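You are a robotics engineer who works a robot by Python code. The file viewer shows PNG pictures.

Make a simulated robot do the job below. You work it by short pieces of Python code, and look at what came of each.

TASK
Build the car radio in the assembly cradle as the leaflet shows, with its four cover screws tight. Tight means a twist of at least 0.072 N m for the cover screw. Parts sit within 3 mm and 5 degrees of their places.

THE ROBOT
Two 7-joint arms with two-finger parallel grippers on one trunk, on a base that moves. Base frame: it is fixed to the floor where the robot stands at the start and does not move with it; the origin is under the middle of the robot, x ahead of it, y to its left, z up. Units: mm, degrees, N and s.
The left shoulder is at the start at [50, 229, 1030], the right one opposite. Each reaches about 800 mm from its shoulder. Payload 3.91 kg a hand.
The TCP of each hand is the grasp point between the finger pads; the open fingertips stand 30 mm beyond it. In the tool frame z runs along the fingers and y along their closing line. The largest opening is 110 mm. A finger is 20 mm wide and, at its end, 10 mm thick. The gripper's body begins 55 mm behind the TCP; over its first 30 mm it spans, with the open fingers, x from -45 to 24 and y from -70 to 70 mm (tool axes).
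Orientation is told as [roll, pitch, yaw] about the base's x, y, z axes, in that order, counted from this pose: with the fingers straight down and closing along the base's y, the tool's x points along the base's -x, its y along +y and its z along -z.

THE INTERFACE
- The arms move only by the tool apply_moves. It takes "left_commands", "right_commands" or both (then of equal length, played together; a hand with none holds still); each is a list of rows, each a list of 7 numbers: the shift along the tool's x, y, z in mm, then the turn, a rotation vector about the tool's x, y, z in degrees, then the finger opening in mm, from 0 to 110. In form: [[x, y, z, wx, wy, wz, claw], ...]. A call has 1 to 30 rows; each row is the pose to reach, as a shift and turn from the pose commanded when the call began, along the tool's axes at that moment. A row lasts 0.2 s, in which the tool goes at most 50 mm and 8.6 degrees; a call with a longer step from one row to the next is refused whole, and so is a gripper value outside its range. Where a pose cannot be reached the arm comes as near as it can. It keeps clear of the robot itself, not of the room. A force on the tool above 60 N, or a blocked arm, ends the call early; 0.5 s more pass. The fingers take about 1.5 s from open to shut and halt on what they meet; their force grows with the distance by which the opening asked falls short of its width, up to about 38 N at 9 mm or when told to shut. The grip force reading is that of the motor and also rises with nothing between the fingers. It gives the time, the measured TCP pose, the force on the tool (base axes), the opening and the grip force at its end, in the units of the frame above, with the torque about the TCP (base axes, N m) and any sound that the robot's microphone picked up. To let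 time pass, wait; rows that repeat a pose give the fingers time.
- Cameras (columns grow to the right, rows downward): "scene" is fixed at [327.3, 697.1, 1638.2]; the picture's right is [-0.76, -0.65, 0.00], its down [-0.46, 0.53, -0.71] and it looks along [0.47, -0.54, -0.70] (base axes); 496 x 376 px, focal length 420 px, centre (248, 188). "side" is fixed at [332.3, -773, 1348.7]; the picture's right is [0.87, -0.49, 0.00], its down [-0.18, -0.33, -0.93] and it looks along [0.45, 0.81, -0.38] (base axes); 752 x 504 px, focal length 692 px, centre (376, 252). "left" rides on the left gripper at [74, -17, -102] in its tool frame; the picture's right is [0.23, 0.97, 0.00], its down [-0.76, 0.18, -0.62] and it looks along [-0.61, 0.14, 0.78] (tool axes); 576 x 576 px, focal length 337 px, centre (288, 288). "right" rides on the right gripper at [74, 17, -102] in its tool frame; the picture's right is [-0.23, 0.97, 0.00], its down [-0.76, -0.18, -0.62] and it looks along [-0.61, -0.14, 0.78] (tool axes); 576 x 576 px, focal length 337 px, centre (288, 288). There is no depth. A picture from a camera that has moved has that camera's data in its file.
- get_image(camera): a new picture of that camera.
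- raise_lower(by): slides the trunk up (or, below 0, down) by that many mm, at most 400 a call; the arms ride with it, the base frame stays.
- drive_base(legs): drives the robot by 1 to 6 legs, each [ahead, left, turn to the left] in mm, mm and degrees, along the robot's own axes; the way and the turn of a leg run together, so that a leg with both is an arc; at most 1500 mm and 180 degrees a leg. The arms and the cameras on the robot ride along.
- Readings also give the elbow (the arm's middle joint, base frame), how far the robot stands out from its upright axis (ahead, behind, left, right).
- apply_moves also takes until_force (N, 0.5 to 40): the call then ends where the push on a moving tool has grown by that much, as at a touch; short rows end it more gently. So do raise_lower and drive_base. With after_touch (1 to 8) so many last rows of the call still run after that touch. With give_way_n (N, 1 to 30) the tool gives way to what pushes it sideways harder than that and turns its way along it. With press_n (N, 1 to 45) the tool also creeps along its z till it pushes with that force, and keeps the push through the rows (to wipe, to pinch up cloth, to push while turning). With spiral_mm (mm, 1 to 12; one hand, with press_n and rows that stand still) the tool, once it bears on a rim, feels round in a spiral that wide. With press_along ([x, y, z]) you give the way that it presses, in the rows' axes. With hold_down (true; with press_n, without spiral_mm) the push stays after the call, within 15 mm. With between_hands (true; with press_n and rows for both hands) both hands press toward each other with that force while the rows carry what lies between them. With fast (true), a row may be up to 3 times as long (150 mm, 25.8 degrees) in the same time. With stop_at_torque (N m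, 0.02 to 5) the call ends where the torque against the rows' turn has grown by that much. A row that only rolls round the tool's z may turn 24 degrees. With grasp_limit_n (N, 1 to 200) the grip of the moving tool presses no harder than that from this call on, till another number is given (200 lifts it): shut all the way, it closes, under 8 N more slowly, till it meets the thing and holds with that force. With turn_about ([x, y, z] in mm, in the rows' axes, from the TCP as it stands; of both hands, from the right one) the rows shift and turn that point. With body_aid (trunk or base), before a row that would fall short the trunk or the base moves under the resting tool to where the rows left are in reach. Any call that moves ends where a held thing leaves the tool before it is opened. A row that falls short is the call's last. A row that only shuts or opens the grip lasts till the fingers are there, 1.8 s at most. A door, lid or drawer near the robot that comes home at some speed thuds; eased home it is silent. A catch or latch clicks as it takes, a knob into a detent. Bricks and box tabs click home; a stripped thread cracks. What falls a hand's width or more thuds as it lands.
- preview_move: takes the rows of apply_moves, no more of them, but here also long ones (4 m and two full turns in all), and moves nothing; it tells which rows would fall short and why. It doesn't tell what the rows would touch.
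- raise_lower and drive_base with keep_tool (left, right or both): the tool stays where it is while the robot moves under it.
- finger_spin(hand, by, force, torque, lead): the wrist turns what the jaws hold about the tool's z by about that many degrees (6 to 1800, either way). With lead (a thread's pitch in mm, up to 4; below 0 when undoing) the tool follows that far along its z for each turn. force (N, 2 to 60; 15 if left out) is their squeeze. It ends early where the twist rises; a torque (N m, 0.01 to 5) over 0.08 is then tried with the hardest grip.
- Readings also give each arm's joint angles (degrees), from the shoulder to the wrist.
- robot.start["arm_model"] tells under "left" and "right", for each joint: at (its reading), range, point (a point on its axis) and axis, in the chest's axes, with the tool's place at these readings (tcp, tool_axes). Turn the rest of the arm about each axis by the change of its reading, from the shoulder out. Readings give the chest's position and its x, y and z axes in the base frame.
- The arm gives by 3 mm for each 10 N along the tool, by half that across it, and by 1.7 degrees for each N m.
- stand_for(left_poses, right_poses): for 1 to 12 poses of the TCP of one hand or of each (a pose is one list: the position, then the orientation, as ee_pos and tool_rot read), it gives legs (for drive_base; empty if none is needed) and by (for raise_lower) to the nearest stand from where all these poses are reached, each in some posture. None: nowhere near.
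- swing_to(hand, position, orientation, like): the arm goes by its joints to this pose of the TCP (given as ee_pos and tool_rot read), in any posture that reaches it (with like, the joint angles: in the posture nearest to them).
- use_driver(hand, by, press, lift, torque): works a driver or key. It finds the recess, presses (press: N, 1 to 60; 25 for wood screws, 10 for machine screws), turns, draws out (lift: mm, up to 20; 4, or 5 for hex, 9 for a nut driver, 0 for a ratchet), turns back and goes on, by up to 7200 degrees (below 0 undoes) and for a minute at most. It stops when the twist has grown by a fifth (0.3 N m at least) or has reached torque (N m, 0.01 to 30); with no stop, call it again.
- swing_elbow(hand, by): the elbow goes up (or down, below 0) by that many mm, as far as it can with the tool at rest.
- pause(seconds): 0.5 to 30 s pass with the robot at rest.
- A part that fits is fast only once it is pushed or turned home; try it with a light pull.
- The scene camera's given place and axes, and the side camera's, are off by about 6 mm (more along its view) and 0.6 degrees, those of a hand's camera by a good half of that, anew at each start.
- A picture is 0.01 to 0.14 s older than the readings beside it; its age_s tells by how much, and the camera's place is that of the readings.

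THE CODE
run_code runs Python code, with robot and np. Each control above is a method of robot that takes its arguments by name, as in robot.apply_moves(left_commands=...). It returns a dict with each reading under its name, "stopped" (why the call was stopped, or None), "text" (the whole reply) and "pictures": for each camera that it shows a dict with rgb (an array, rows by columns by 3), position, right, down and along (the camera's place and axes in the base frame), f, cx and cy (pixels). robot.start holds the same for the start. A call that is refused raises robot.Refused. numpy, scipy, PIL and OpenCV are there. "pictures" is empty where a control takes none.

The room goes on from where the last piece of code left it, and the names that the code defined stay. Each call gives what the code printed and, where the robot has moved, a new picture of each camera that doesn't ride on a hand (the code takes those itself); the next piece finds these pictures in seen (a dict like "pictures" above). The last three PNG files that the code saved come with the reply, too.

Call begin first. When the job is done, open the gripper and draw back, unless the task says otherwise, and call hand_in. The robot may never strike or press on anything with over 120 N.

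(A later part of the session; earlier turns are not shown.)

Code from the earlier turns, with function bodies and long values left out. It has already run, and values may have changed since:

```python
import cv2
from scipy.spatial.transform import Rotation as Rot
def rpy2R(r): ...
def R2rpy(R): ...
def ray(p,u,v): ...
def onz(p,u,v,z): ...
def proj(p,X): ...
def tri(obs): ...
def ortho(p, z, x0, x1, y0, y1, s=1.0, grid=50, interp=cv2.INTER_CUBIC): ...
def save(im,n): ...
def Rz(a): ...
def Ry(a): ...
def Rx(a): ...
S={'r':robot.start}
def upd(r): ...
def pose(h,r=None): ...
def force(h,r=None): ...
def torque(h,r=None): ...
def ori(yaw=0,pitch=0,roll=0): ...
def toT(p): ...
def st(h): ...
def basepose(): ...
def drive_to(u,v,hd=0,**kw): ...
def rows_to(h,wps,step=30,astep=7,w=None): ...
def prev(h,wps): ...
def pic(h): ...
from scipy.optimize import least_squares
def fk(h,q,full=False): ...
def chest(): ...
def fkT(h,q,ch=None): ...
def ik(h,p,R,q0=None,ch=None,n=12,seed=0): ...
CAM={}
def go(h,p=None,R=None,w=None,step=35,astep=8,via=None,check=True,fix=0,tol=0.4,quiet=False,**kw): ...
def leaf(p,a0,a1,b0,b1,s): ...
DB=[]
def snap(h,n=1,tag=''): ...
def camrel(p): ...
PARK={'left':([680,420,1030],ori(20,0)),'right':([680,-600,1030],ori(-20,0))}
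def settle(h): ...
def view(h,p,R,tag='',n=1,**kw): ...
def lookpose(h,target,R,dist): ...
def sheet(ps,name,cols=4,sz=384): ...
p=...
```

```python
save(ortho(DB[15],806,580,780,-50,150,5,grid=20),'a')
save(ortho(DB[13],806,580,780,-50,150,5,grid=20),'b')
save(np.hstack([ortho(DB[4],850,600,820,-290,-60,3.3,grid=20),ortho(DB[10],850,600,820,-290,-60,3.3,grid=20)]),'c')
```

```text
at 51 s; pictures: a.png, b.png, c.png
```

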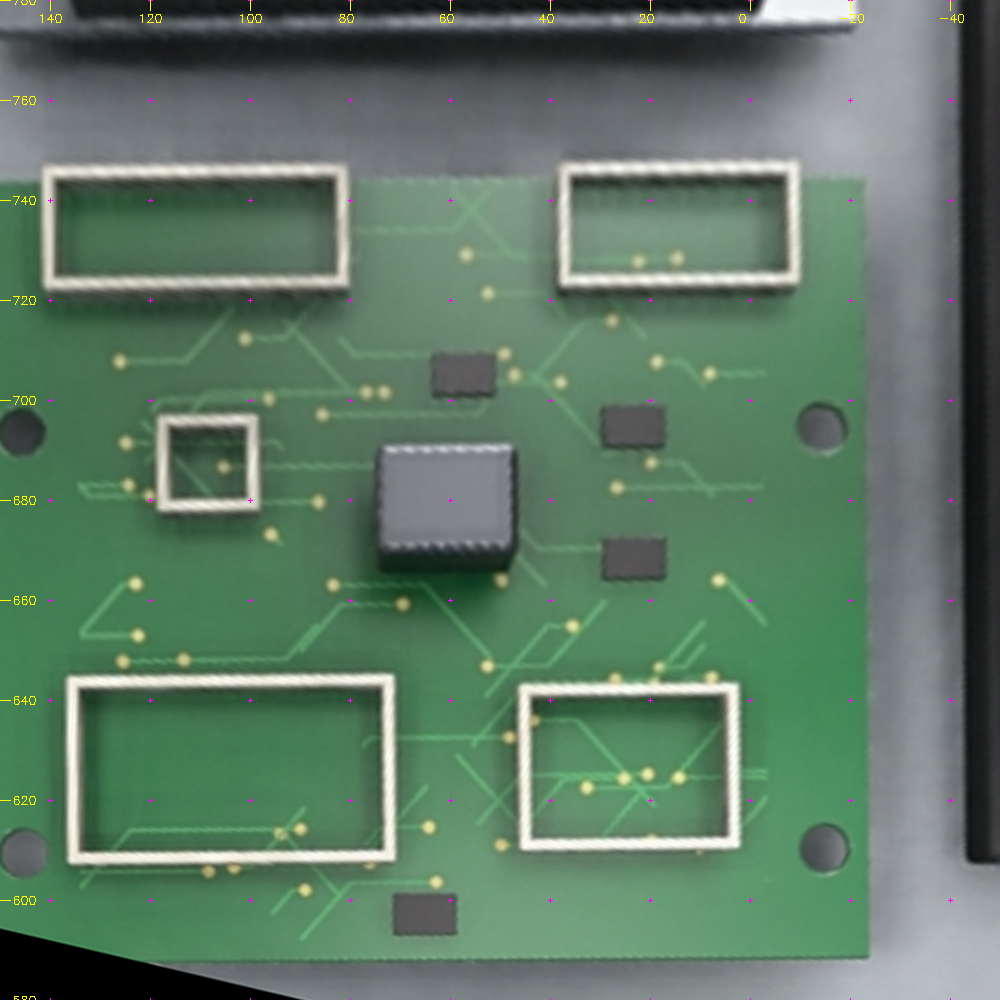

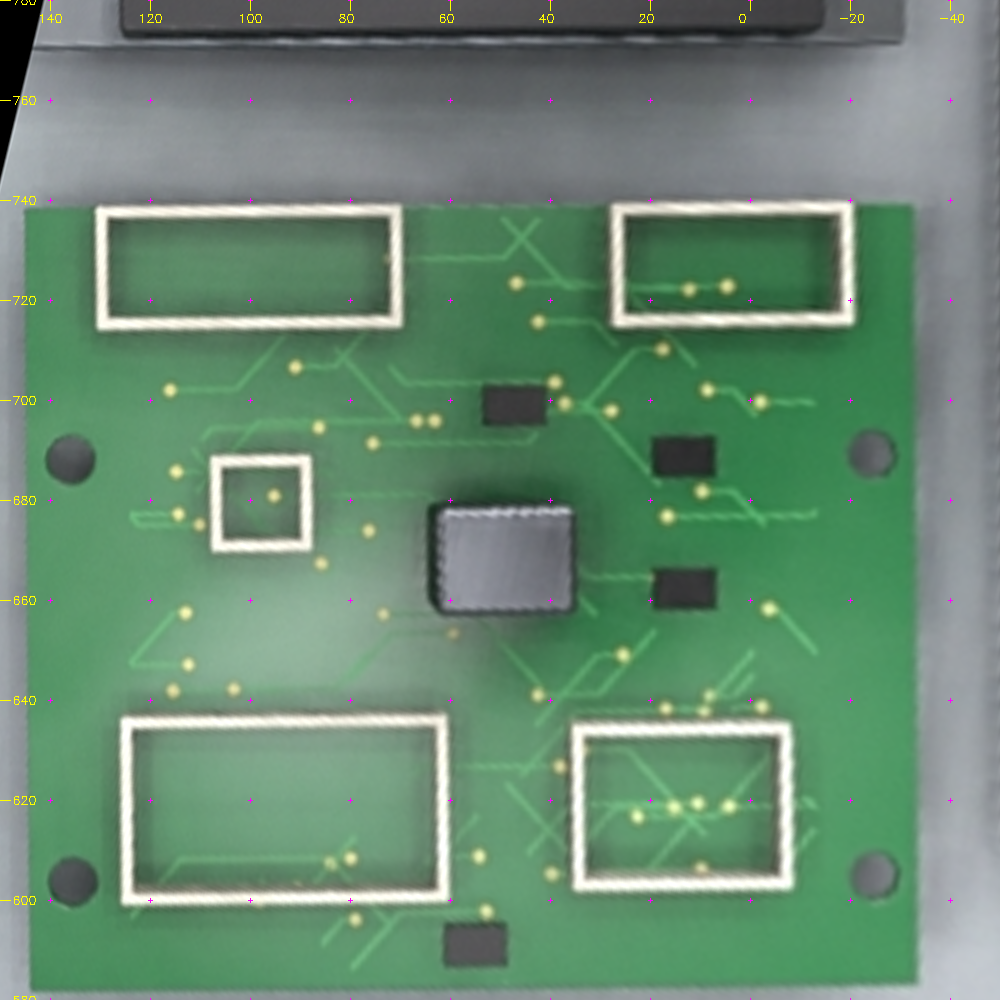

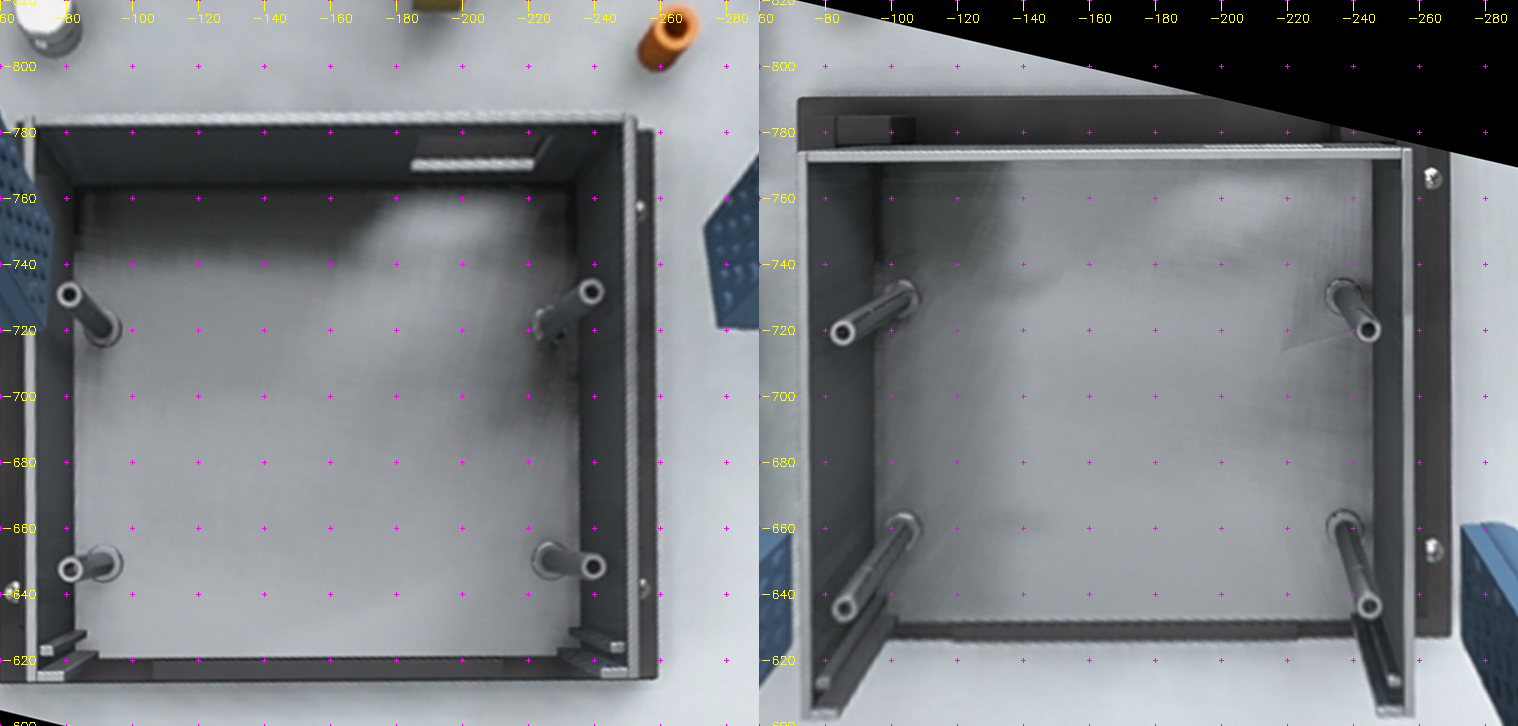

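```python
from scipy import ndimage as ndi
from scipy.spatial import cKDTree
def o2w(c,r,x1,y1,s): return x1-(r+.5)/s, y1-(c+.5)/s
def subpk(D,r,c):
    dr=(D[r-1,c]-D[r+1,c])/(2*(D[r-1,c]-2*D[r,c]+D[r+1,c])-1e-9);dc=(D[r,c-1]-D[r,c+1])/(2*(D[r,c-1]-2*D[r,c]+D[r,c+1])-1e-9)
    return r+dr,c+dc
def vias(p,z,box,s=4):
    im=ortho(p,z,*box,s,grid=0).astype(np.float32)
    Y=im[...,0]-im[...,2]+0.3*im[...,0]
    D=ndi.gaussian_filter(Y,0.8*s)-ndi.gaussian_filter(Y,1.5*s)
    G=ndi.gaussian_filter(im[...,1]-im[...,2],3*s)
    pk=(D==ndi.maximum_filter(D,2*s+1))&(D>9)&(G>12)&(ndi.gaussian_filter(im[...,0]-im[...,2],0.5*s)>25)
    pk[:2]=0;pk[-2:]=0;pk[:,:2]=0;pk[:,-2:]=0
    out=[]
    for r,c in zip(*np.nonzero(pk)):
        # isolated only
        ring=[im[int(np.clip(r+2.6*s*np.sin(a),0,im.shape[0]-1)),int(np.clip(c+2.6*s*np.cos(a),0,im.shape[1]-1))] for a in np.linspace(0,6.28,16)]
        ring=np.array(ring)
        if (ring[:,1]-ring[:,0]).min()<15: continue
        rr,cc=subpk(D,r,c);out.append([*o2w(cc,rr,box[1],box[3],s),z])
    return np.array(out).reshape(-1,3)
def matchset(A,B,rad=16,tol=1.3):
    best=(0,None)
    tr=cKDTree(B[:,:2])
    for a in A:
        for b in B:
            d=b[:2]-a[:2]
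            if np.linalg.norm(d)<rad:
                dd,_=tr.query(A[:,:2]+d);n=(dd<tol).sum()
                if n>best[0]: best=(n,d)
    if best[0]<4: return []
    dd,j=tr.query(A[:,:2]+best[1]);ok=dd<tol
    if ok.sum()>7:
        M=np.linalg.lstsq(np.c_[A[ok,:2],np.ones(ok.sum())],B[j[ok],:2],rcond=None)[0]
        dd,j=tr.query(np.c_[A[:,:2],np.ones(len(A))]@M);ok=dd<0.9
    return [(i,j[i]) for i in np.nonzero(ok)[0]]
box=(570,760,-50,165)
ref=vias(DB[15],810,box);print(len(ref))
OBS=[] # (img id, point name, u, v)
PT={}
for p in DB[3:19]:
    B=vias(p,810,box)
    if len(B)<4: continue
    m=matchset(ref,B);print(p['id'],len(B),len(m))
    for i,j in m:
        OBS.append((p['id'],'via%d'%i,*proj(p,B[j])));PT['via%d'%i]=ref[i].copy()
def ringfind(p,X,rad,rin,rout,s=6,sign=1):
    box=(X[0]-rad-rout-2,X[0]+rad+rout+2,X[1]-rad-rout-2,X[1]+rad+rout+2)
    im=ortho(p,X[2],*box,s,grid=0).astype(np.float32).mean(2)
    n=int((rout+0.8)*s);yy,xx=np.mgrid[-n:n+1,-n:n+1];rr=np.hypot(xx,yy)/s
    T=np.where(rr<rin,-1.,np.where(rr<rout,1.,-0.2))*sign;T=ndi.gaussian_filter(T,0.35*s).astype(np.float32)
    M=(rr<rout+0.3).astype(np.float32)
    D=cv2.matchTemplate(im,T,cv2.TM_CCOEFF_NORMED,mask=M);D=np.nan_to_num(D,nan=0,posinf=0,neginf=0)
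    sd=np.sqrt(np.maximum(cv2.matchTemplate(im**2,M/M.sum(),cv2.TM_CCORR)-cv2.matchTemplate(im,M/M.sum(),cv2.TM_CCORR)**2,0))
    D=D*np.minimum(sd/12,1)
    r,c=np.unravel_index(D[1:-1,1:-1].argmax(),(D.shape[0]-2,D.shape[1]-2));r+=1;c+=1
    r2,c2=subpk(D,r,c)
    return np.array([*o2w(c2+n,r2+n,box[1],box[3],s),X[2]]),float(D[r,c])
posts0={'BL':[725,-83,853],'BR':[725,-242,853],'FL':[642,-83,853],'FR':[642,-242,853]}
for p in DB[3:19]:
    o=[]
    for k,X in posts0.items():
        uv=proj(p,X)
        if not(5<uv[0]<571 and 5<uv[1]<330): continue
        Y,sc_=ringfind(p,X,10,1.9,3.6);o.append((k,np.round(Y[:2],1).tolist(),round(sc_,2)))
        if sc_>0.8: OBS.append((p['id'],k,*proj(p,Y)));PT[k]=np.array(X,float)
    print(p['id'],o)
```

```text
39
3 7 5
4 14 12
5 8 7
6 5 5
9 7 7
10 23 18
11 39 34
12 38 33
13 40 36
14 42 38
15 39 39
16 29 26
17 38 37
18 18 15
3 [('BL', [733.2, -81.6], 0.92), ('BR', [734.1, -238.1], 0.97), ('FL', [650.8, -82.0], 0.93), ('FR', [651.8, -238.7], 0.91)]
4 [('BL', [729.9, -81.9], 0.97), ('BR', [730.8, -238.2], 0.94), ('FL', [647.5, -82.2], 0.91), ('FR', [648.4, -238.8], 0.94)]
5 [('BL', [729.3, -78.2], 0.94), ('BR', [730.3, -234.6], 0.98), ('FL', [649.9, -82.3], 0.41), ('FR', [647.9, -235.1], 0.91)]
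6 [('BL', [726.3, -90.9], 0.36), ('BR', [713.4, -249.0], 0.25), ('FL', [653.7, -86.7], 0.4), ('FR', [653.0, -232.6], 0.45)]
7 [('BL', [733.5, -87.3], 0.94), ('BR', [734.3, -243.8], 0.94), ('FR', [652.0, -244.5], 0.9)]
8 [('BL', [729.3, -91.3], 0.91), ('BR', [729.9, -247.6], 0.89), ('FL', [646.6, -91.7], 0.9), ('FR', [647.6, -248.1], 0.9)]
9 [('BL', [724.7, -90.1], 0.9), ('BR', [725.6, -247.1], 0.94), ('FL', [642.1, -90.5], 0.93), ('FR', [642.9, -247.6], 0.92)]
10 [('BL', [720.0, -86.9], 0.95), ('BR', [720.8, -244.1], 0.87), ('FL', [637.4, -87.4], 0.92), ('FR', [638.2, -244.4], 0.92)]
11 [('BL', [726.4, -87.2], 0.47), ('BR', [716.2, -234.0], 0.27), ('FL', [644.5, -91.1], 0.47)]
12 [('BL', [715.4, -87.5], 0.16), ('FL', [645.4, -90.3], 0.47)]
13 []
14 [('FL', [649.9, -79.1], 0.43)]
15 [('BL', [723.7, -91.3], 0.28), ('FL', [651.8, -88.4], 0.85)]
16 [('BL', [727.8, -79.5], 0.4), ('FL', [637.4, -81.4], 0.44)]
17 [('BL', [730.1, -84.7], 0.95), ('FL', [647.6, -85.3], 0.84)]
18 [('BL', [734.5, -79.9], 0.95), ('BR', [735.8, -238.4], 0.94), ('FL', [651.2, -80.3], 0.95)]
at 51 s; pictures: none, as the robot has not moved
```

```python
from scipy.sparse import lil_matrix
def camR(p): 
    M=np.stack([p['right'],p['down'],p['along']],1);u,_,vt=np.linalg.svd(M);return u@vt
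NOM={}
def nomcam(h):
    ps=[p for p in DB if p['h']==h]
    t=np.mean([camrel(p)[0] for p in ps],0);R=Rot.from_matrix([p['tR'].T@camR(p) for p in ps]).mean().as_matrix()
    NOM[h]=(t,R);return t,R
print(nomcam('right'))
def toolposes(p):
    t,R=NOM[p['h']];Ra=camR(p)@R.T;ta=p['position']-Ra@t
    return (ta,Ra),(p['tp'],p['tR'])
def BA(obs,PT,wa=0.5,st_=0.5,sr=0.05,spx=0.2,fitf=True,HE0=None,fixHE=False,verbose=True):
    ids=sorted({o[0] for o in obs});hs=sorted({DB[i]['h'] for i in ids})
    cnt={}
    for o in obs: cnt[o[1]]=cnt.get(o[1],0)+1
    obs=[o for o in obs if cnt[o[1]]>=2];names=sorted({o[1] for o in obs})
    ii=np.array([ids.index(o[0]) for o in obs]);jj=np.array([names.index(o[1]) for o in obs]);uv=np.array([o[2:4] for o in obs])
    hi=np.array([hs.index(DB[i]['h']) for i in ids])
    T0=[];RR0=[]
    for i in ids:
        (ta,Ra),(tb,Rb)=toolposes(DB[i]);T0.append(wa*ta+(1-wa)*tb);RR0.append(Rb@Rot.from_rotvec(wa*Rot.from_matrix(Rb.T@Ra).as_rotvec()).as_matrix())
    T0=np.array(T0);RR0=np.array(RR0);nh=len(hs)*8;ni=len(ids)
    x0=np.r_[np.zeros(nh),np.zeros(6*ni),np.concatenate([PT[n] for n in names])]
    def un(x): return x[:nh].reshape(-1,8),x[nh:nh+6*ni].reshape(-1,6),x[nh+6*ni:].reshape(-1,3)
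    def f(x):
        he,d,X=un(x)
        ct=np.array([NOM[h][0] for h in hs])+he[:,:3];cR=np.array([NOM[h][1] for h in hs])@Rot.from_rotvec(np.radians(he[:,3:6])).as_matrix()
        R=Rot.from_rotvec(np.radians(d[:,3:])).as_matrix()@RR0;t=T0+d[:,:3]
        C=t+np.einsum('nij,nj->ni',R,ct[hi]);RC=R@cR[hi]
        Y=np.einsum('nji,nj->ni',RC[ii],X[jj]-C[ii]);y=Y[:,:2]/Y[:,2:]
        e=he[hi][ii];y=y*(1+e[:,7:8]*0.01*(y**2).sum(1,keepdims=True))
        pr=288+(336.7+e[:,6:7])*y
        return np.r_[((pr-uv)/spx).ravel(),(d/np.array([st_]*3+[sr]*3)).ravel(),(he/np.array([5,5,5,.5,.5,.5]+([5,5] if fitf else [1e-3,1e-3]))).ravel()]
    s=least_squares(f,x0,loss='soft_l1',f_scale=2,max_nfev=40)
    he,d,X=un(s.x);res=s.fun[:2*len(obs)].reshape(-1,2)*spx
    J=s.jac;cov=np.linalg.inv(J.T@J)
    if verbose:
        print('rms px',np.sqrt((res**2).mean()),'cost',s.cost);print('HE',he,'\nsd',np.sqrt(np.diag(cov))[:nh]);print('pose corr rms',np.sqrt((d**2).mean(0)))
    return dict(he=dict(zip(hs,he)),d=dict(zip(ids,d)),X=dict(zip(names,X)),res=res,obs=obs,T0=dict(zip(ids,T0)),R0=dict(zip(ids,RR0)))
for wa in [0,0.5,1]:
    print('wa',wa);B=BA(OBS,PT,wa)
print({k:v for k,v in B['X'].items() if not k.startswith('via')})
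V=np.array([v for k,v in B['X'].items() if k.startswith('via')]);print(V[:,2].mean(),V[:,2].std())
```

```text
(array([  73.37,   17.47, -101.42]), array([[-0.23, -0.76, -0.61],
       [ 0.97, -0.18, -0.14],
       [ 0.  , -0.62,  0.78]]))
wa 0
rms px 0.06136634713803279 cost 275.70799252037017
HE [[ 4.58  0.21  5.05 -0.14 -0.92  1.11  0.68 -0.07]] 
sd [0.48 0.46 1.84 0.04 0.12 0.14 0.45 0.07]
pose corr rms [2.83 2.26 0.74 0.11 0.13 0.05]
wa 0.5
rms px 0.25211438891621923 cost 1089.873983725694
HE [[ 3.04  0.08  2.18  0.45 -0.95  1.04  0.59  0.29]] 
sd [0.47 0.42 1.26 0.08 0.12 0.12 0.58 0.11]
pose corr rms [1.16 0.97 0.53 0.47 0.89 0.14]
wa 1
rms px 0.041117921288843035 cost 41.62025759313262
HE [[ 4.05 -3.37  2.18 -0.16 -0.06  0.14  0.04 -0.02]] 
sd [0.33 0.25 1.03 0.04 0.05 0.06 0.44 0.07]
pose corr rms [0.58 0.42 0.61 0.01 0.01 0.02]
{'BL': array([725.73, -87.37, 857.93]), 'BR': array([ 726.15, -239.52,  857.96]), 'FL': array([645.62, -87.6 , 858.  ]), 'FR': array([ 646.09, -239.69,  858.15])}
817.3643707851089 0.0402204316749287
at 51 s; pictures: none, as the robot has not moved
```

```python
import inspect
PT.update(B['X'])
_ls=least_squares
def least_squares(f,x0,**kw):
    if kw.get('loss')=='soft_l1':
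        s=_ls(f,x0,method='lm',max_nfev=20000); kw['x_scale']='jac'
        return _ls(f,s.x,**kw)
    return _ls(f,x0,**kw)
for wa in [0,0.5,1]:
    print('wa',wa);B=BA(OBS,PT,wa,fitf=False,spx=0.06)
D=[]
for i,d in B['d'].items():
    (ta,Ra),(tb,Rb)=toolposes(DB[i]);D.append(np.r_[d[:3],tb-ta,d[3:],np.degrees(Rot.from_matrix(Rb@Ra.T).as_rotvec())]);print(i,D[-1])
print({k:v for k,v in B['X'].items() if not k.startswith('via')})
```

```text
wa 0
rms px 0.03392540433507641 cost 142.2146452303988
HE [[ 3.7  -3.35  1.26 -0.18 -0.15  0.23 -0.    0.  ]] 
sd [0.23 0.21 0.84 0.02 0.04 0.05 0.   0.  ]
pose corr rms [0.39 0.48 0.56 0.04 0.04 0.06]
wa 0.5
rms px 0.033933139525235585 cost 128.1400816611954
HE [[ 3.86 -3.33  1.84 -0.17 -0.11  0.19 -0.    0.  ]] 
sd [0.22 0.2  0.89 0.02 0.04 0.05 0.   0.  ]
pose corr rms [0.44 0.31 0.46 0.03 0.03 0.04]
wa 1
rms px 0.03409781029330784 cost 143.8578464345093
HE [[ 4.07 -3.38  2.36 -0.16 -0.06  0.15 -0.   -0.  ]] 
sd [0.23 0.21 0.97 0.02 0.04 0.05 0.   0.  ]
pose corr rms [0.63 0.5  0.66 0.04 0.04 0.03]
3 [-0.54  0.08  0.45 -0.67  0.25 -0.41 -0.05  0.01 -0.04 -0.04 -0.01 -0.09]
4 [ 1.3  -0.06 -1.15 -0.56  0.16 -1.28  0.04 -0.02  0.01  0.05  0.03 -0.11]
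5 [-0.19 -0.34  0.39 -0.86  0.34  0.79  0.01 -0.02  0.04  0.06  0.04  0.04]
6 [ 0.36  0.66  0.21  0.61  1.34  1.17  0.03 -0.01 -0.   -0.07 -0.03 -0.01]
7 [-0.35  0.3   0.28 -1.15  1.   -0.29  0.01 -0.   -0.04  0.03  0.02 -0.07]
8 [ 0.39  0.41  0.46 -0.38  0.63  0.94 -0.06 -0.02  0.05 -0.01 -0.    0.11]
9 [-0.71 -1.42 -0.07 -0.55 -2.07  0.03  0.09 -0.06  0.02  0.07 -0.13  0.03]
10 [ 0.2  -0.58 -0.42  0.   -0.42 -0.35  0.02  0.05  0.04 -0.11  0.04 -0.09]
11 [ 0.19  0.5  -0.1  -0.5   1.16 -0.4  -0.01  0.    0.02 -0.02 -0.   -0.03]
12 [-0.03  0.28  0.41 -0.35 -1.09  1.06 -0.01  0.02  0.06 -0.01  0.07  0.14]
13 [-0.65  0.14 -1.39 -1.02 -0.71 -0.73 -0.01 -0.04 -0.02  0.04 -0.06 -0.08]
14 [-0.03  0.08 -0.2  -0.05 -0.9   0.35 -0.    0.04 -0.04 -0.04 -0.02  0.09]
15 [-0.14 -0.63  0.59  0.14 -0.83 -0.41 -0.03 -0.01 -0.03 -0.03 -0.   -0.07]
16 [ 1.37 -0.11 -1.38  1.82  0.29 -1.12  0.05  0.   -0.03 -0.05  0.   -0.01]
17 [ 0.35 -0.12  0.56  0.28 -0.23  1.18 -0.04 -0.02  0.02 -0.06  0.07 -0.  ]
18 [-0.98  0.22  0.09 -1.06 -0.34 -0.46 -0.02  0.09 -0.02 -0.11  0.   -0.07]
{'BL': array([725.73, -87.37, 857.74]), 'BR': array([ 726.18, -239.61,  857.69]), 'FL': array([645.6 , -87.59, 857.8 ]), 'FR': array([ 646.06, -239.8 ,  857.81])}
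at 51 s; pictures: none, as the robot has not moved
```

```python
n0=len(DB)
for tgt,yaw,pit,rol,dist in [([680,50,815],0,-40,0,250),([680,50,815],0,10,-25,280),([680,50,815],-90,30,0,260),([680,50,815],-90,-35,0,260),([680,-160,850],-90,-35,0,260),([680,-160,850],-90,25,0,260)]:
    R=ori(yaw,pit,rol);t=lookpose('right',tgt,R,dist)
    try:
        p=view('right',t,R,'cal');print(p['id'],p['tp'],p['q'])
    except Exception as e: print(yaw,pit,t,str(e)[:200])
go('right',*PARK['right'],via=[([720,-300,1020],ori(-30,0))])
for tgt,yaw,pit,rol,dist in [([680,50,815],0,0,0,260),([680,50,815],0,-35,0,260),([680,50,815],0,15,0,260),([680,50,815],-40,0,0,260),([680,50,815],45,0,0,260),([680,50,815],90,0,0,260),([680,50,815],90,30,0,260),([680,50,815],90,-35,0,260),([680,50,815],135,0,0,260),([680,50,815],180,0,0,260),([680,50,815],225,0,0,260),
    ([690,-163,850],180,0,0,250),([690,-163,850],135,0,0,250),([690,-163,850],90,0,0,250),([690,-163,850],45,0,0,250),([690,-163,850],0,0,0,250),([690,-163,850],0,-25,0,250),([690,-163,850],-40,0,0,250)]:
    R=ori(yaw,pit,rol);t=lookpose('left',tgt,R,dist)
    try:
        p=view('left',t,R,'cal');print(p['id'],p['tp'],p['q'])
    except Exception as e: print(yaw,pit,t,str(e)[:200])
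sheet(DB[n0:],'a',cols=6,sz=256)
```

```text
19 [582.94  54.35 908.4 ] [91.8, -22.6, -105.2, 100.4, -124.2, 96.9, -54.8]
0 10 [681.8  122.72 959.87] right hand would fall short: row 3, 4, 5, 6, 7 (row 3: joint 2 at its end (1 is at the shoulder); short by 15.0 mm and 6.0 degrees; no clear posture reaches the last pose from here; it does with the b
20 [682.69  -7.49 947.6 ] [67.9, 11.5, -68.7, 97.6, -104.4, 78.8, -11.6]
-90 -35 [683.82 144.73 921.57] right hand would fall short: row 6, 7, 8, 9 (row 6: joint 2 at its end (1 is at the shoulder); short by 18.0 mm and 8.0 degrees; no clear posture reaches the last pose from here; it does with the base
21 [684.73 -66.15 957.  ] [99.6, -14.3, -105.6, 68.6, -80.7, 111.4, -11.0]
22 [ 681.83 -203.48  985.6 ] [92.9, 46.9, -88.2, 113.5, -76.3, 70.1, -25.3]
right p [ 681.68 -600.38 1029.4 ] rpy [  0.4  -0.3 -20. ] F [0.51 1.02 0.1 ] T [ 0.02  0.04 -0.01] w 110.1 gf 0.1 q [98.7, 79.8, -84.5, 91.0, -88.0, 103.6, -149.0] stop None
23 [661.39  44.75 957.3 ] [103.6, 44.5, -102.6, 118.2, -82.7, 82.6, -107.1]
0 -35 [586.    46.17 920.46] left hand would fall short: row 4, 5 (row 4: joint 4 at its end (1 is at the shoulder); short by 11.0 mm and 4.0 degrees; the last pose is in reach with the trunk moved by 100.0 mm; with body_aid the 
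24 [700.41  48.01 953.8 ] [100.7, 36.9, -103.8, 97.1, -69.7, 89.9, -122.0]
25 [664.14  58.38 955.3 ] [101.2, 46.9, -100.8, 118.0, -84.4, 84.0, -149.6]
26 [671.38  34.07 954.4 ] [102.7, 41.5, -102.8, 115.2, -83.1, 82.4, -62.4]
27 [684.15  35.68 954.1 ] [104.3, 40.5, -104.6, 112.6, -82.2, 81.2, -19.6]
28 [683.24 106.04 944.3 ] [94.1, 67.6, -99.1, 112.9, -67.5, 63.9, -50.7]
29 [688.14 -45.21 921.6 ] [102.4, 2.7, -114.4, 89.4, -81.0, 101.8, -8.0]
30 [690.37  40.24 954.  ] [105.8, 40.8, -106.6, 111.5, -81.2, 79.9, 23.6]
31 [696.61  53.97 956.5 ] [108.5, 42.0, -109.8, 110.6, -79.7, 78.6, 66.0]
32 [689.73  65.36 955.4 ] [110.3, 44.1, -112.3, 112.6, -79.3, 77.3, 110.0]
33 [ 700.98 -160.11  978.6 ] [104.9, 4.7, -101.4, 85.7, -74.2, 81.4, 79.0]
34 [ 703.26 -169.04  981.4 ] [102.4, 3.4, -97.9, 83.6, -77.2, 84.5, 34.2]
35 [ 692.15 -178.63  982.  ] [100.2, 2.5, -95.0, 84.2, -79.3, 86.8, -8.7]
36 [ 684.11 -173.44  981.1 ] [98.5, 3.9, -92.7, 87.4, -81.6, 88.4, -51.4]
37 [ 677.75 -166.04  979.6 ] [97.0, 5.7, -91.4, 90.2, -82.9, 89.2, -95.3]
38 [ 621.69 -164.32  963.6 ] [102.7, 2.9, -99.0, 115.0, -105.1, 86.5, -66.2]
39 [ 677.32 -157.08  980.5 ] [98.4, 7.2, -92.8, 91.9, -82.0, 87.9, -135.2]
at 104 s; pictures: scene, side, a.png
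```

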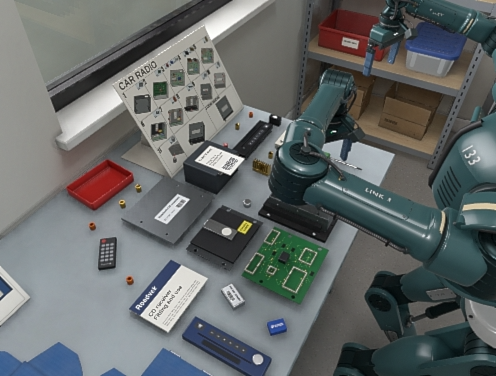

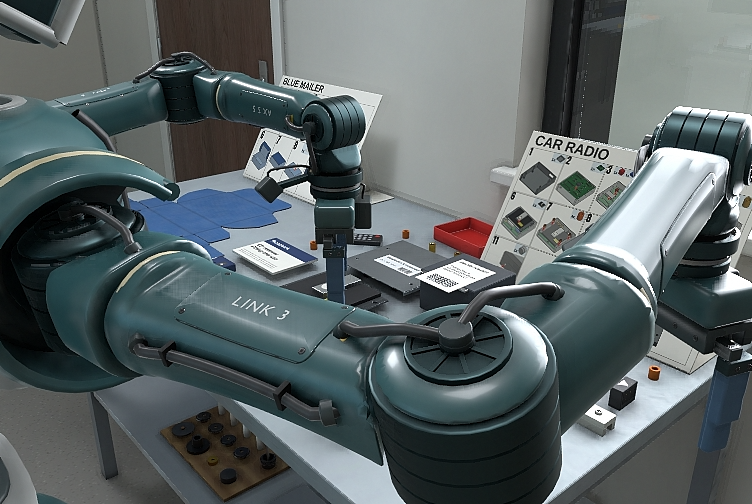

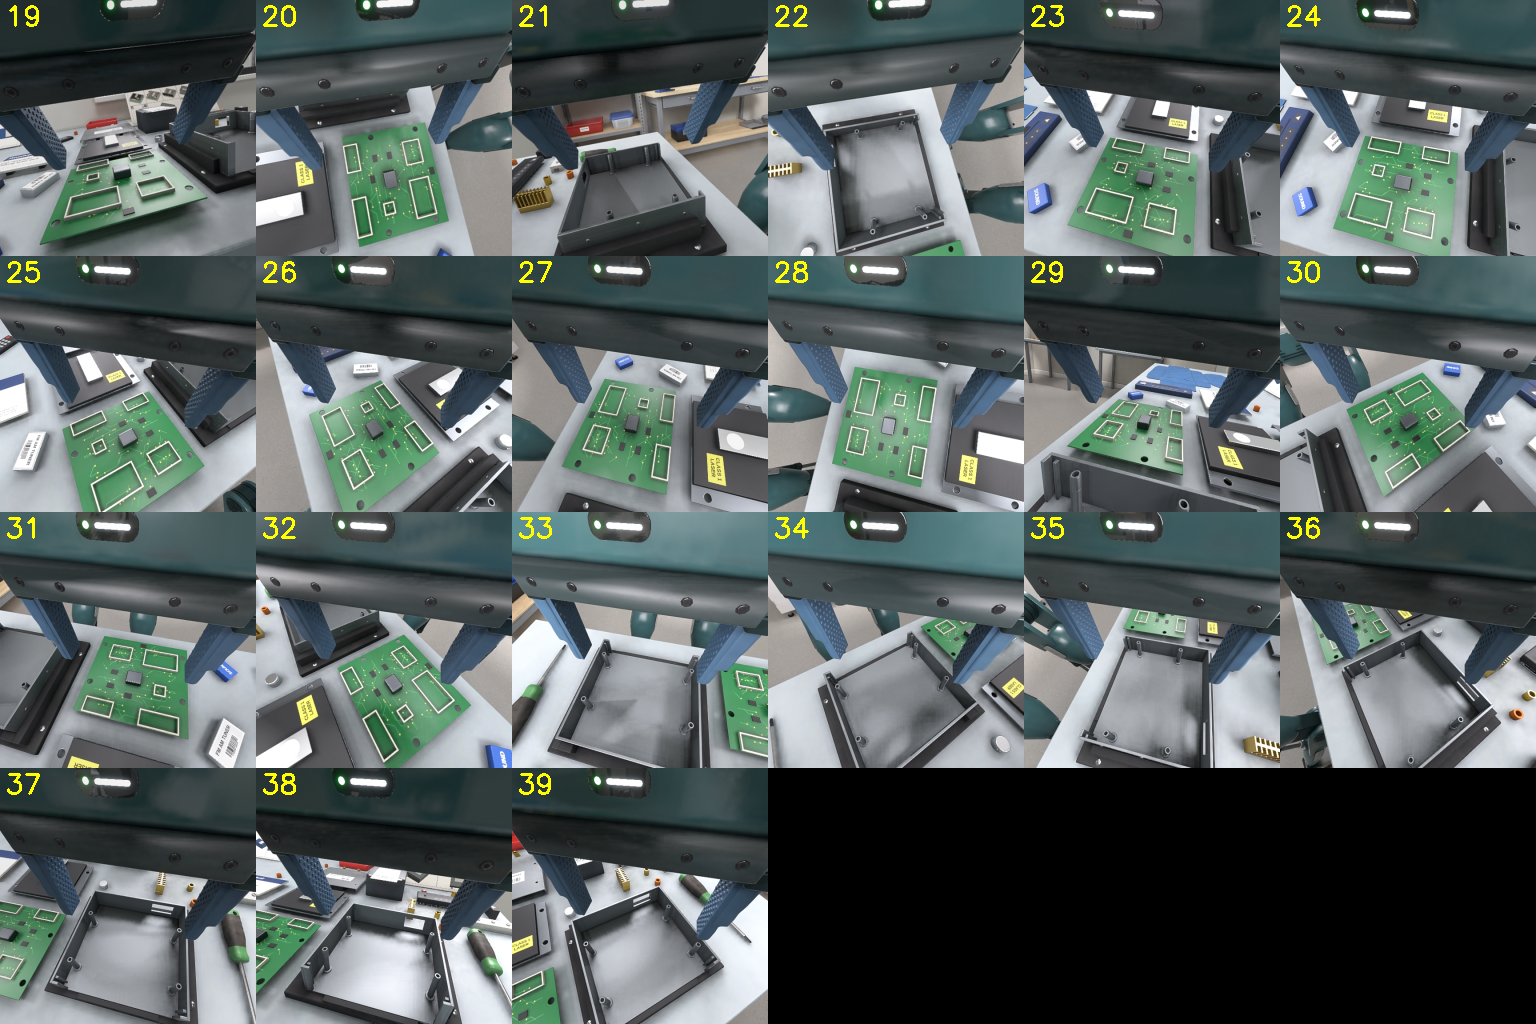

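```python
print(nomcam('left'))
PT.update(B['X'])
vn=[k for k in PT if k.startswith('via')];ref2=np.array([PT[k] for k in vn])
zv=ref2[:,2].mean()
for p in DB[19:]:
    Bv=vias(p,zv,box)
    m=matchset(ref2,Bv) if len(Bv)>=4 else []
    if len(m)>=6:
        for i,j in m: OBS.append((p['id'],vn[i],*proj(p,Bv[j])))
    o=[]
    for k in posts0:
        X=PT[k];uv=proj(p,X)
        if not(5<uv[0]<571 and 5<uv[1]<330): continue
        Y,sc_=ringfind(p,X,9,1.9,3.6);o.append((k,round(sc_,2)))
        if sc_>0.85: OBS.append((p['id'],k,*proj(p,Y)))
    print(p['id'],len(Bv),len(m),o)
cnt={}
for o in OBS: cnt[o[0]]=cnt.get(o[0],0)+1
B=BA([o for o in OBS if cnt[o[0]]>=3],PT,0.5,st_=0.4,sr=0.035,fitf=False,spx=0.06)
print({k:v for k,v in B['X'].items() if not k.startswith('via')})
V=np.array([v for k,v in B['X'].items() if k.startswith('via')]);print(V[:,2].mean(),V[:,2].std())
print(sorted([(round(float(np.linalg.norm(r)),2),o[0],o[1]) for r,o in zip(B['res'],B['obs'])])[-8:])
```

```text
(array([  73.85,  -17.44, -101.9 ]), array([[ 0.23, -0.76, -0.61],
       [ 0.97,  0.18,  0.14],
       [-0.  , -0.62,  0.78]]))
19 9 5 [('BL', 0.25), ('FL', 0.39)]
20 41 36 []
21 0 0 [('BL', 0.87), ('BR', 0.5), ('FL', 0.78), ('FR', 0.34)]
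22 0 0 [('BL', 0.95), ('BR', 0.96), ('FL', 0.95), ('FR', 0.91)]
23 42 38 [('BL', 0.95), ('FL', 0.87)]
24 42 37 [('BL', 0.88), ('FL', 0.85)]
25 42 38 [('BL', 0.8), ('FL', 0.24)]
26 40 36 [('BL', 0.88)]
27 38 34 []
28 42 38 []
29 18 13 [('BL', 0.84), ('FL', 0.79)]
30 38 34 [('FL', 0.87)]
31 39 34 [('BL', 0.88), ('FL', 0.48)]
32 40 35 [('BL', 0.28)]
33 14 12 [('BL', 0.89), ('BR', 0.92), ('FL', 0.93), ('FR', 0.91)]
34 0 0 [('BL', 0.94), ('BR', 0.85), ('FL', 0.93), ('FR', 0.93)]
35 0 0 [('BL', 0.96), ('BR', 0.82), ('FL', 0.94), ('FR', 0.89)]
36 0 0 [('BL', 0.96), ('BR', 0.92), ('FL', 0.96), ('FR', 0.88)]
37 21 16 [('BL', 0.96), ('BR', 0.95), ('FL', 0.92), ('FR', 0.9)]
38 10 7 [('BL', 0.93), ('BR', 0.95), ('FL', 0.93), ('FR', 0.95)]
39 6 4 [('BL', 0.96), ('BR', 0.96), ('FL', 0.88), ('FR', 0.93)]
rms px 0.03718226491967964 cost 356.9521028277262
HE [[ 1.27 -0.61 -0.03 -0.37  0.03  0.4  -0.    0.  ]
 [ 3.85 -3.43  1.5  -0.18 -0.09  0.16 -0.    0.  ]] 
sd [0.13 0.13 0.38 0.01 0.02 0.03 0.   0.   0.14 0.13 0.38 0.01 0.02 0.03 0.   0.  ]
pose corr rms [0.37 0.42 0.4  0.02 0.02 0.04]
{'BL': array([725.39, -87.59, 859.31]), 'BR': array([ 725.72, -239.43,  859.3 ]), 'FL': array([645.46, -87.77, 859.32]), 'FR': array([ 645.82, -239.6 ,  859.34])}
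818.7991282235826 0.028839174815134695
[(0.14, 28, 'via30'), (0.15, 4, 'via23'), (0.15, 9, 'via29'), (0.15, 24, 'via20'), (0.16, 30, 'via29'), (0.16, 33, 'via29'), (0.18, 37, 'via29'), (0.22, 38, 'via12')]
at 104 s; pictures: none, as the robot has not moved
```

```python
HE={h:(NOM[h][0]+B['he'][h][:3],NOM[h][1]@Rot.from_rotvec(np.radians(B['he'][h][3:6])).as_matrix()) for h in NOM}
PT.update(B['X']);BCAL=B
def withpose(p,t,R):
    ct,cR=HE[p['h']];q=dict(p);RC=R@cR
    q.update(position=t+R@ct,right=RC[:,0],down=RC[:,1],along=RC[:,2],t=np.array(t,float),R=R);return q
def cal(p):
    if isinstance(p,(int,np.integer)): p=DB[p]
    i=p['id']
    if i in BCAL['d']:
        d=BCAL['d'][i];return withpose(p,BCAL['T0'][i]+d[:3],Rot.from_rotvec(np.radians(d[3:])).as_matrix()@BCAL['R0'][i])
    (ta,Ra),(tb,Rb)=toolposes(p)
    return withpose(p,(ta+tb)/2,Rb@Rot.from_rotvec(0.5*Rot.from_matrix(Rb.T@Ra).as_rotvec()).as_matrix())
def intool(p): return withpose(p,np.zeros(3),np.eye(3))
def crop(p,c,half,z=4,lines=(),pts=(),flip=True,gamma=1.0,ticks=True):
    # zoomed crop about pixel c; lines: lists of 3D points
    hw,hh=(half,half) if np.isscalar(half) else half
    u0,v0=int(c[0]-hw),int(c[1]-hh);sg=-1 if flip else 1
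    Wd,Hh=int(2*hw*z),int(2*hh*z)
    def m(uv):
        uv=np.asarray(uv,float);x=(uv[...,0]-u0)*z;y=(uv[...,1]-v0)*z
        return np.stack([Wd-x,Hh-y],-1) if flip else np.stack([x,y],-1)
    xs=(np.arange(Wd)+.5)/z+u0-.5;ys=(np.arange(Hh)+.5)/z+v0-.5
    im=cv2.remap(p['rgb'],*[a.astype(np.float32) for a in np.meshgrid(xs,ys)],cv2.INTER_CUBIC)
    if gamma!=1: im=(255*(im/255.)**gamma).astype(np.uint8)
    if flip: im=im[::-1,::-1]
    im=np.ascontiguousarray(im)
    for L in lines:
        cv2.polylines(im,[np.round((m(proj(p,np.array(L,float)))-.5)*16).astype(np.int32)],False,(255,0,0),1,cv2.LINE_AA,4)
    for X in pts:
        a=m(proj(p,np.array(X,float)));cv2.drawMarker(im,(int(a[0]),int(a[1])),(255,0,255),cv2.MARKER_CROSS,9,1)
    if ticks:
        stp=10 if z>=5 else 20 if z>=2.5 else 50
        for u in range(-(-u0//stp)*stp,u0+int(2*hw),stp):
            x=int(m([u,0])[0]);cv2.line(im,(x,0),(x,6),(255,255,0),1);cv2.putText(im,str(u),(x-12,17),0,0.35,(255,255,0),1)
        for v in range(-(-v0//stp)*stp,v0+int(2*hh),stp):
            y=int(m([0,v])[1]);cv2.line(im,(0,y),(6,y),(255,255,0),1);cv2.putText(im,str(v),(8,y+4),0,0.35,(255,255,0),1)
    return im
def fingerlines(w,t=np.zeros(3),R=np.eye(3)):
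    L=[]
    for s_ in (1,-1):
        y=s_*w/2
        L.append([[10,y,-30],[10,y,30],[-10,y,30],[-10,y,-30]]);L.append([[10,y,30],[10,y+s_*10,30],[10,y+s_*10,0]])
    return [np.array(l,float)@R.T+t for l in L]
a=crop(intool(DB[15]),(288,260),(240,90),3,lines=fingerlines(110));b=crop(intool(DB[23]),(288,260),(240,90),3,lines=fingerlines(110))
save(np.vstack([a,b]),'a')
save(np.vstack([np.hstack([ortho(cal(i),862,600,660,v0,v0+60,8,grid=10) for i in (4,22,33)]) for v0 in (-115,-272)]),'b')
save(crop(cal(38),(288,170),(270,170),2.7,gamma=0.7),'c')
```

```text
at 104 s; pictures: a.png, b.png, c.png
```

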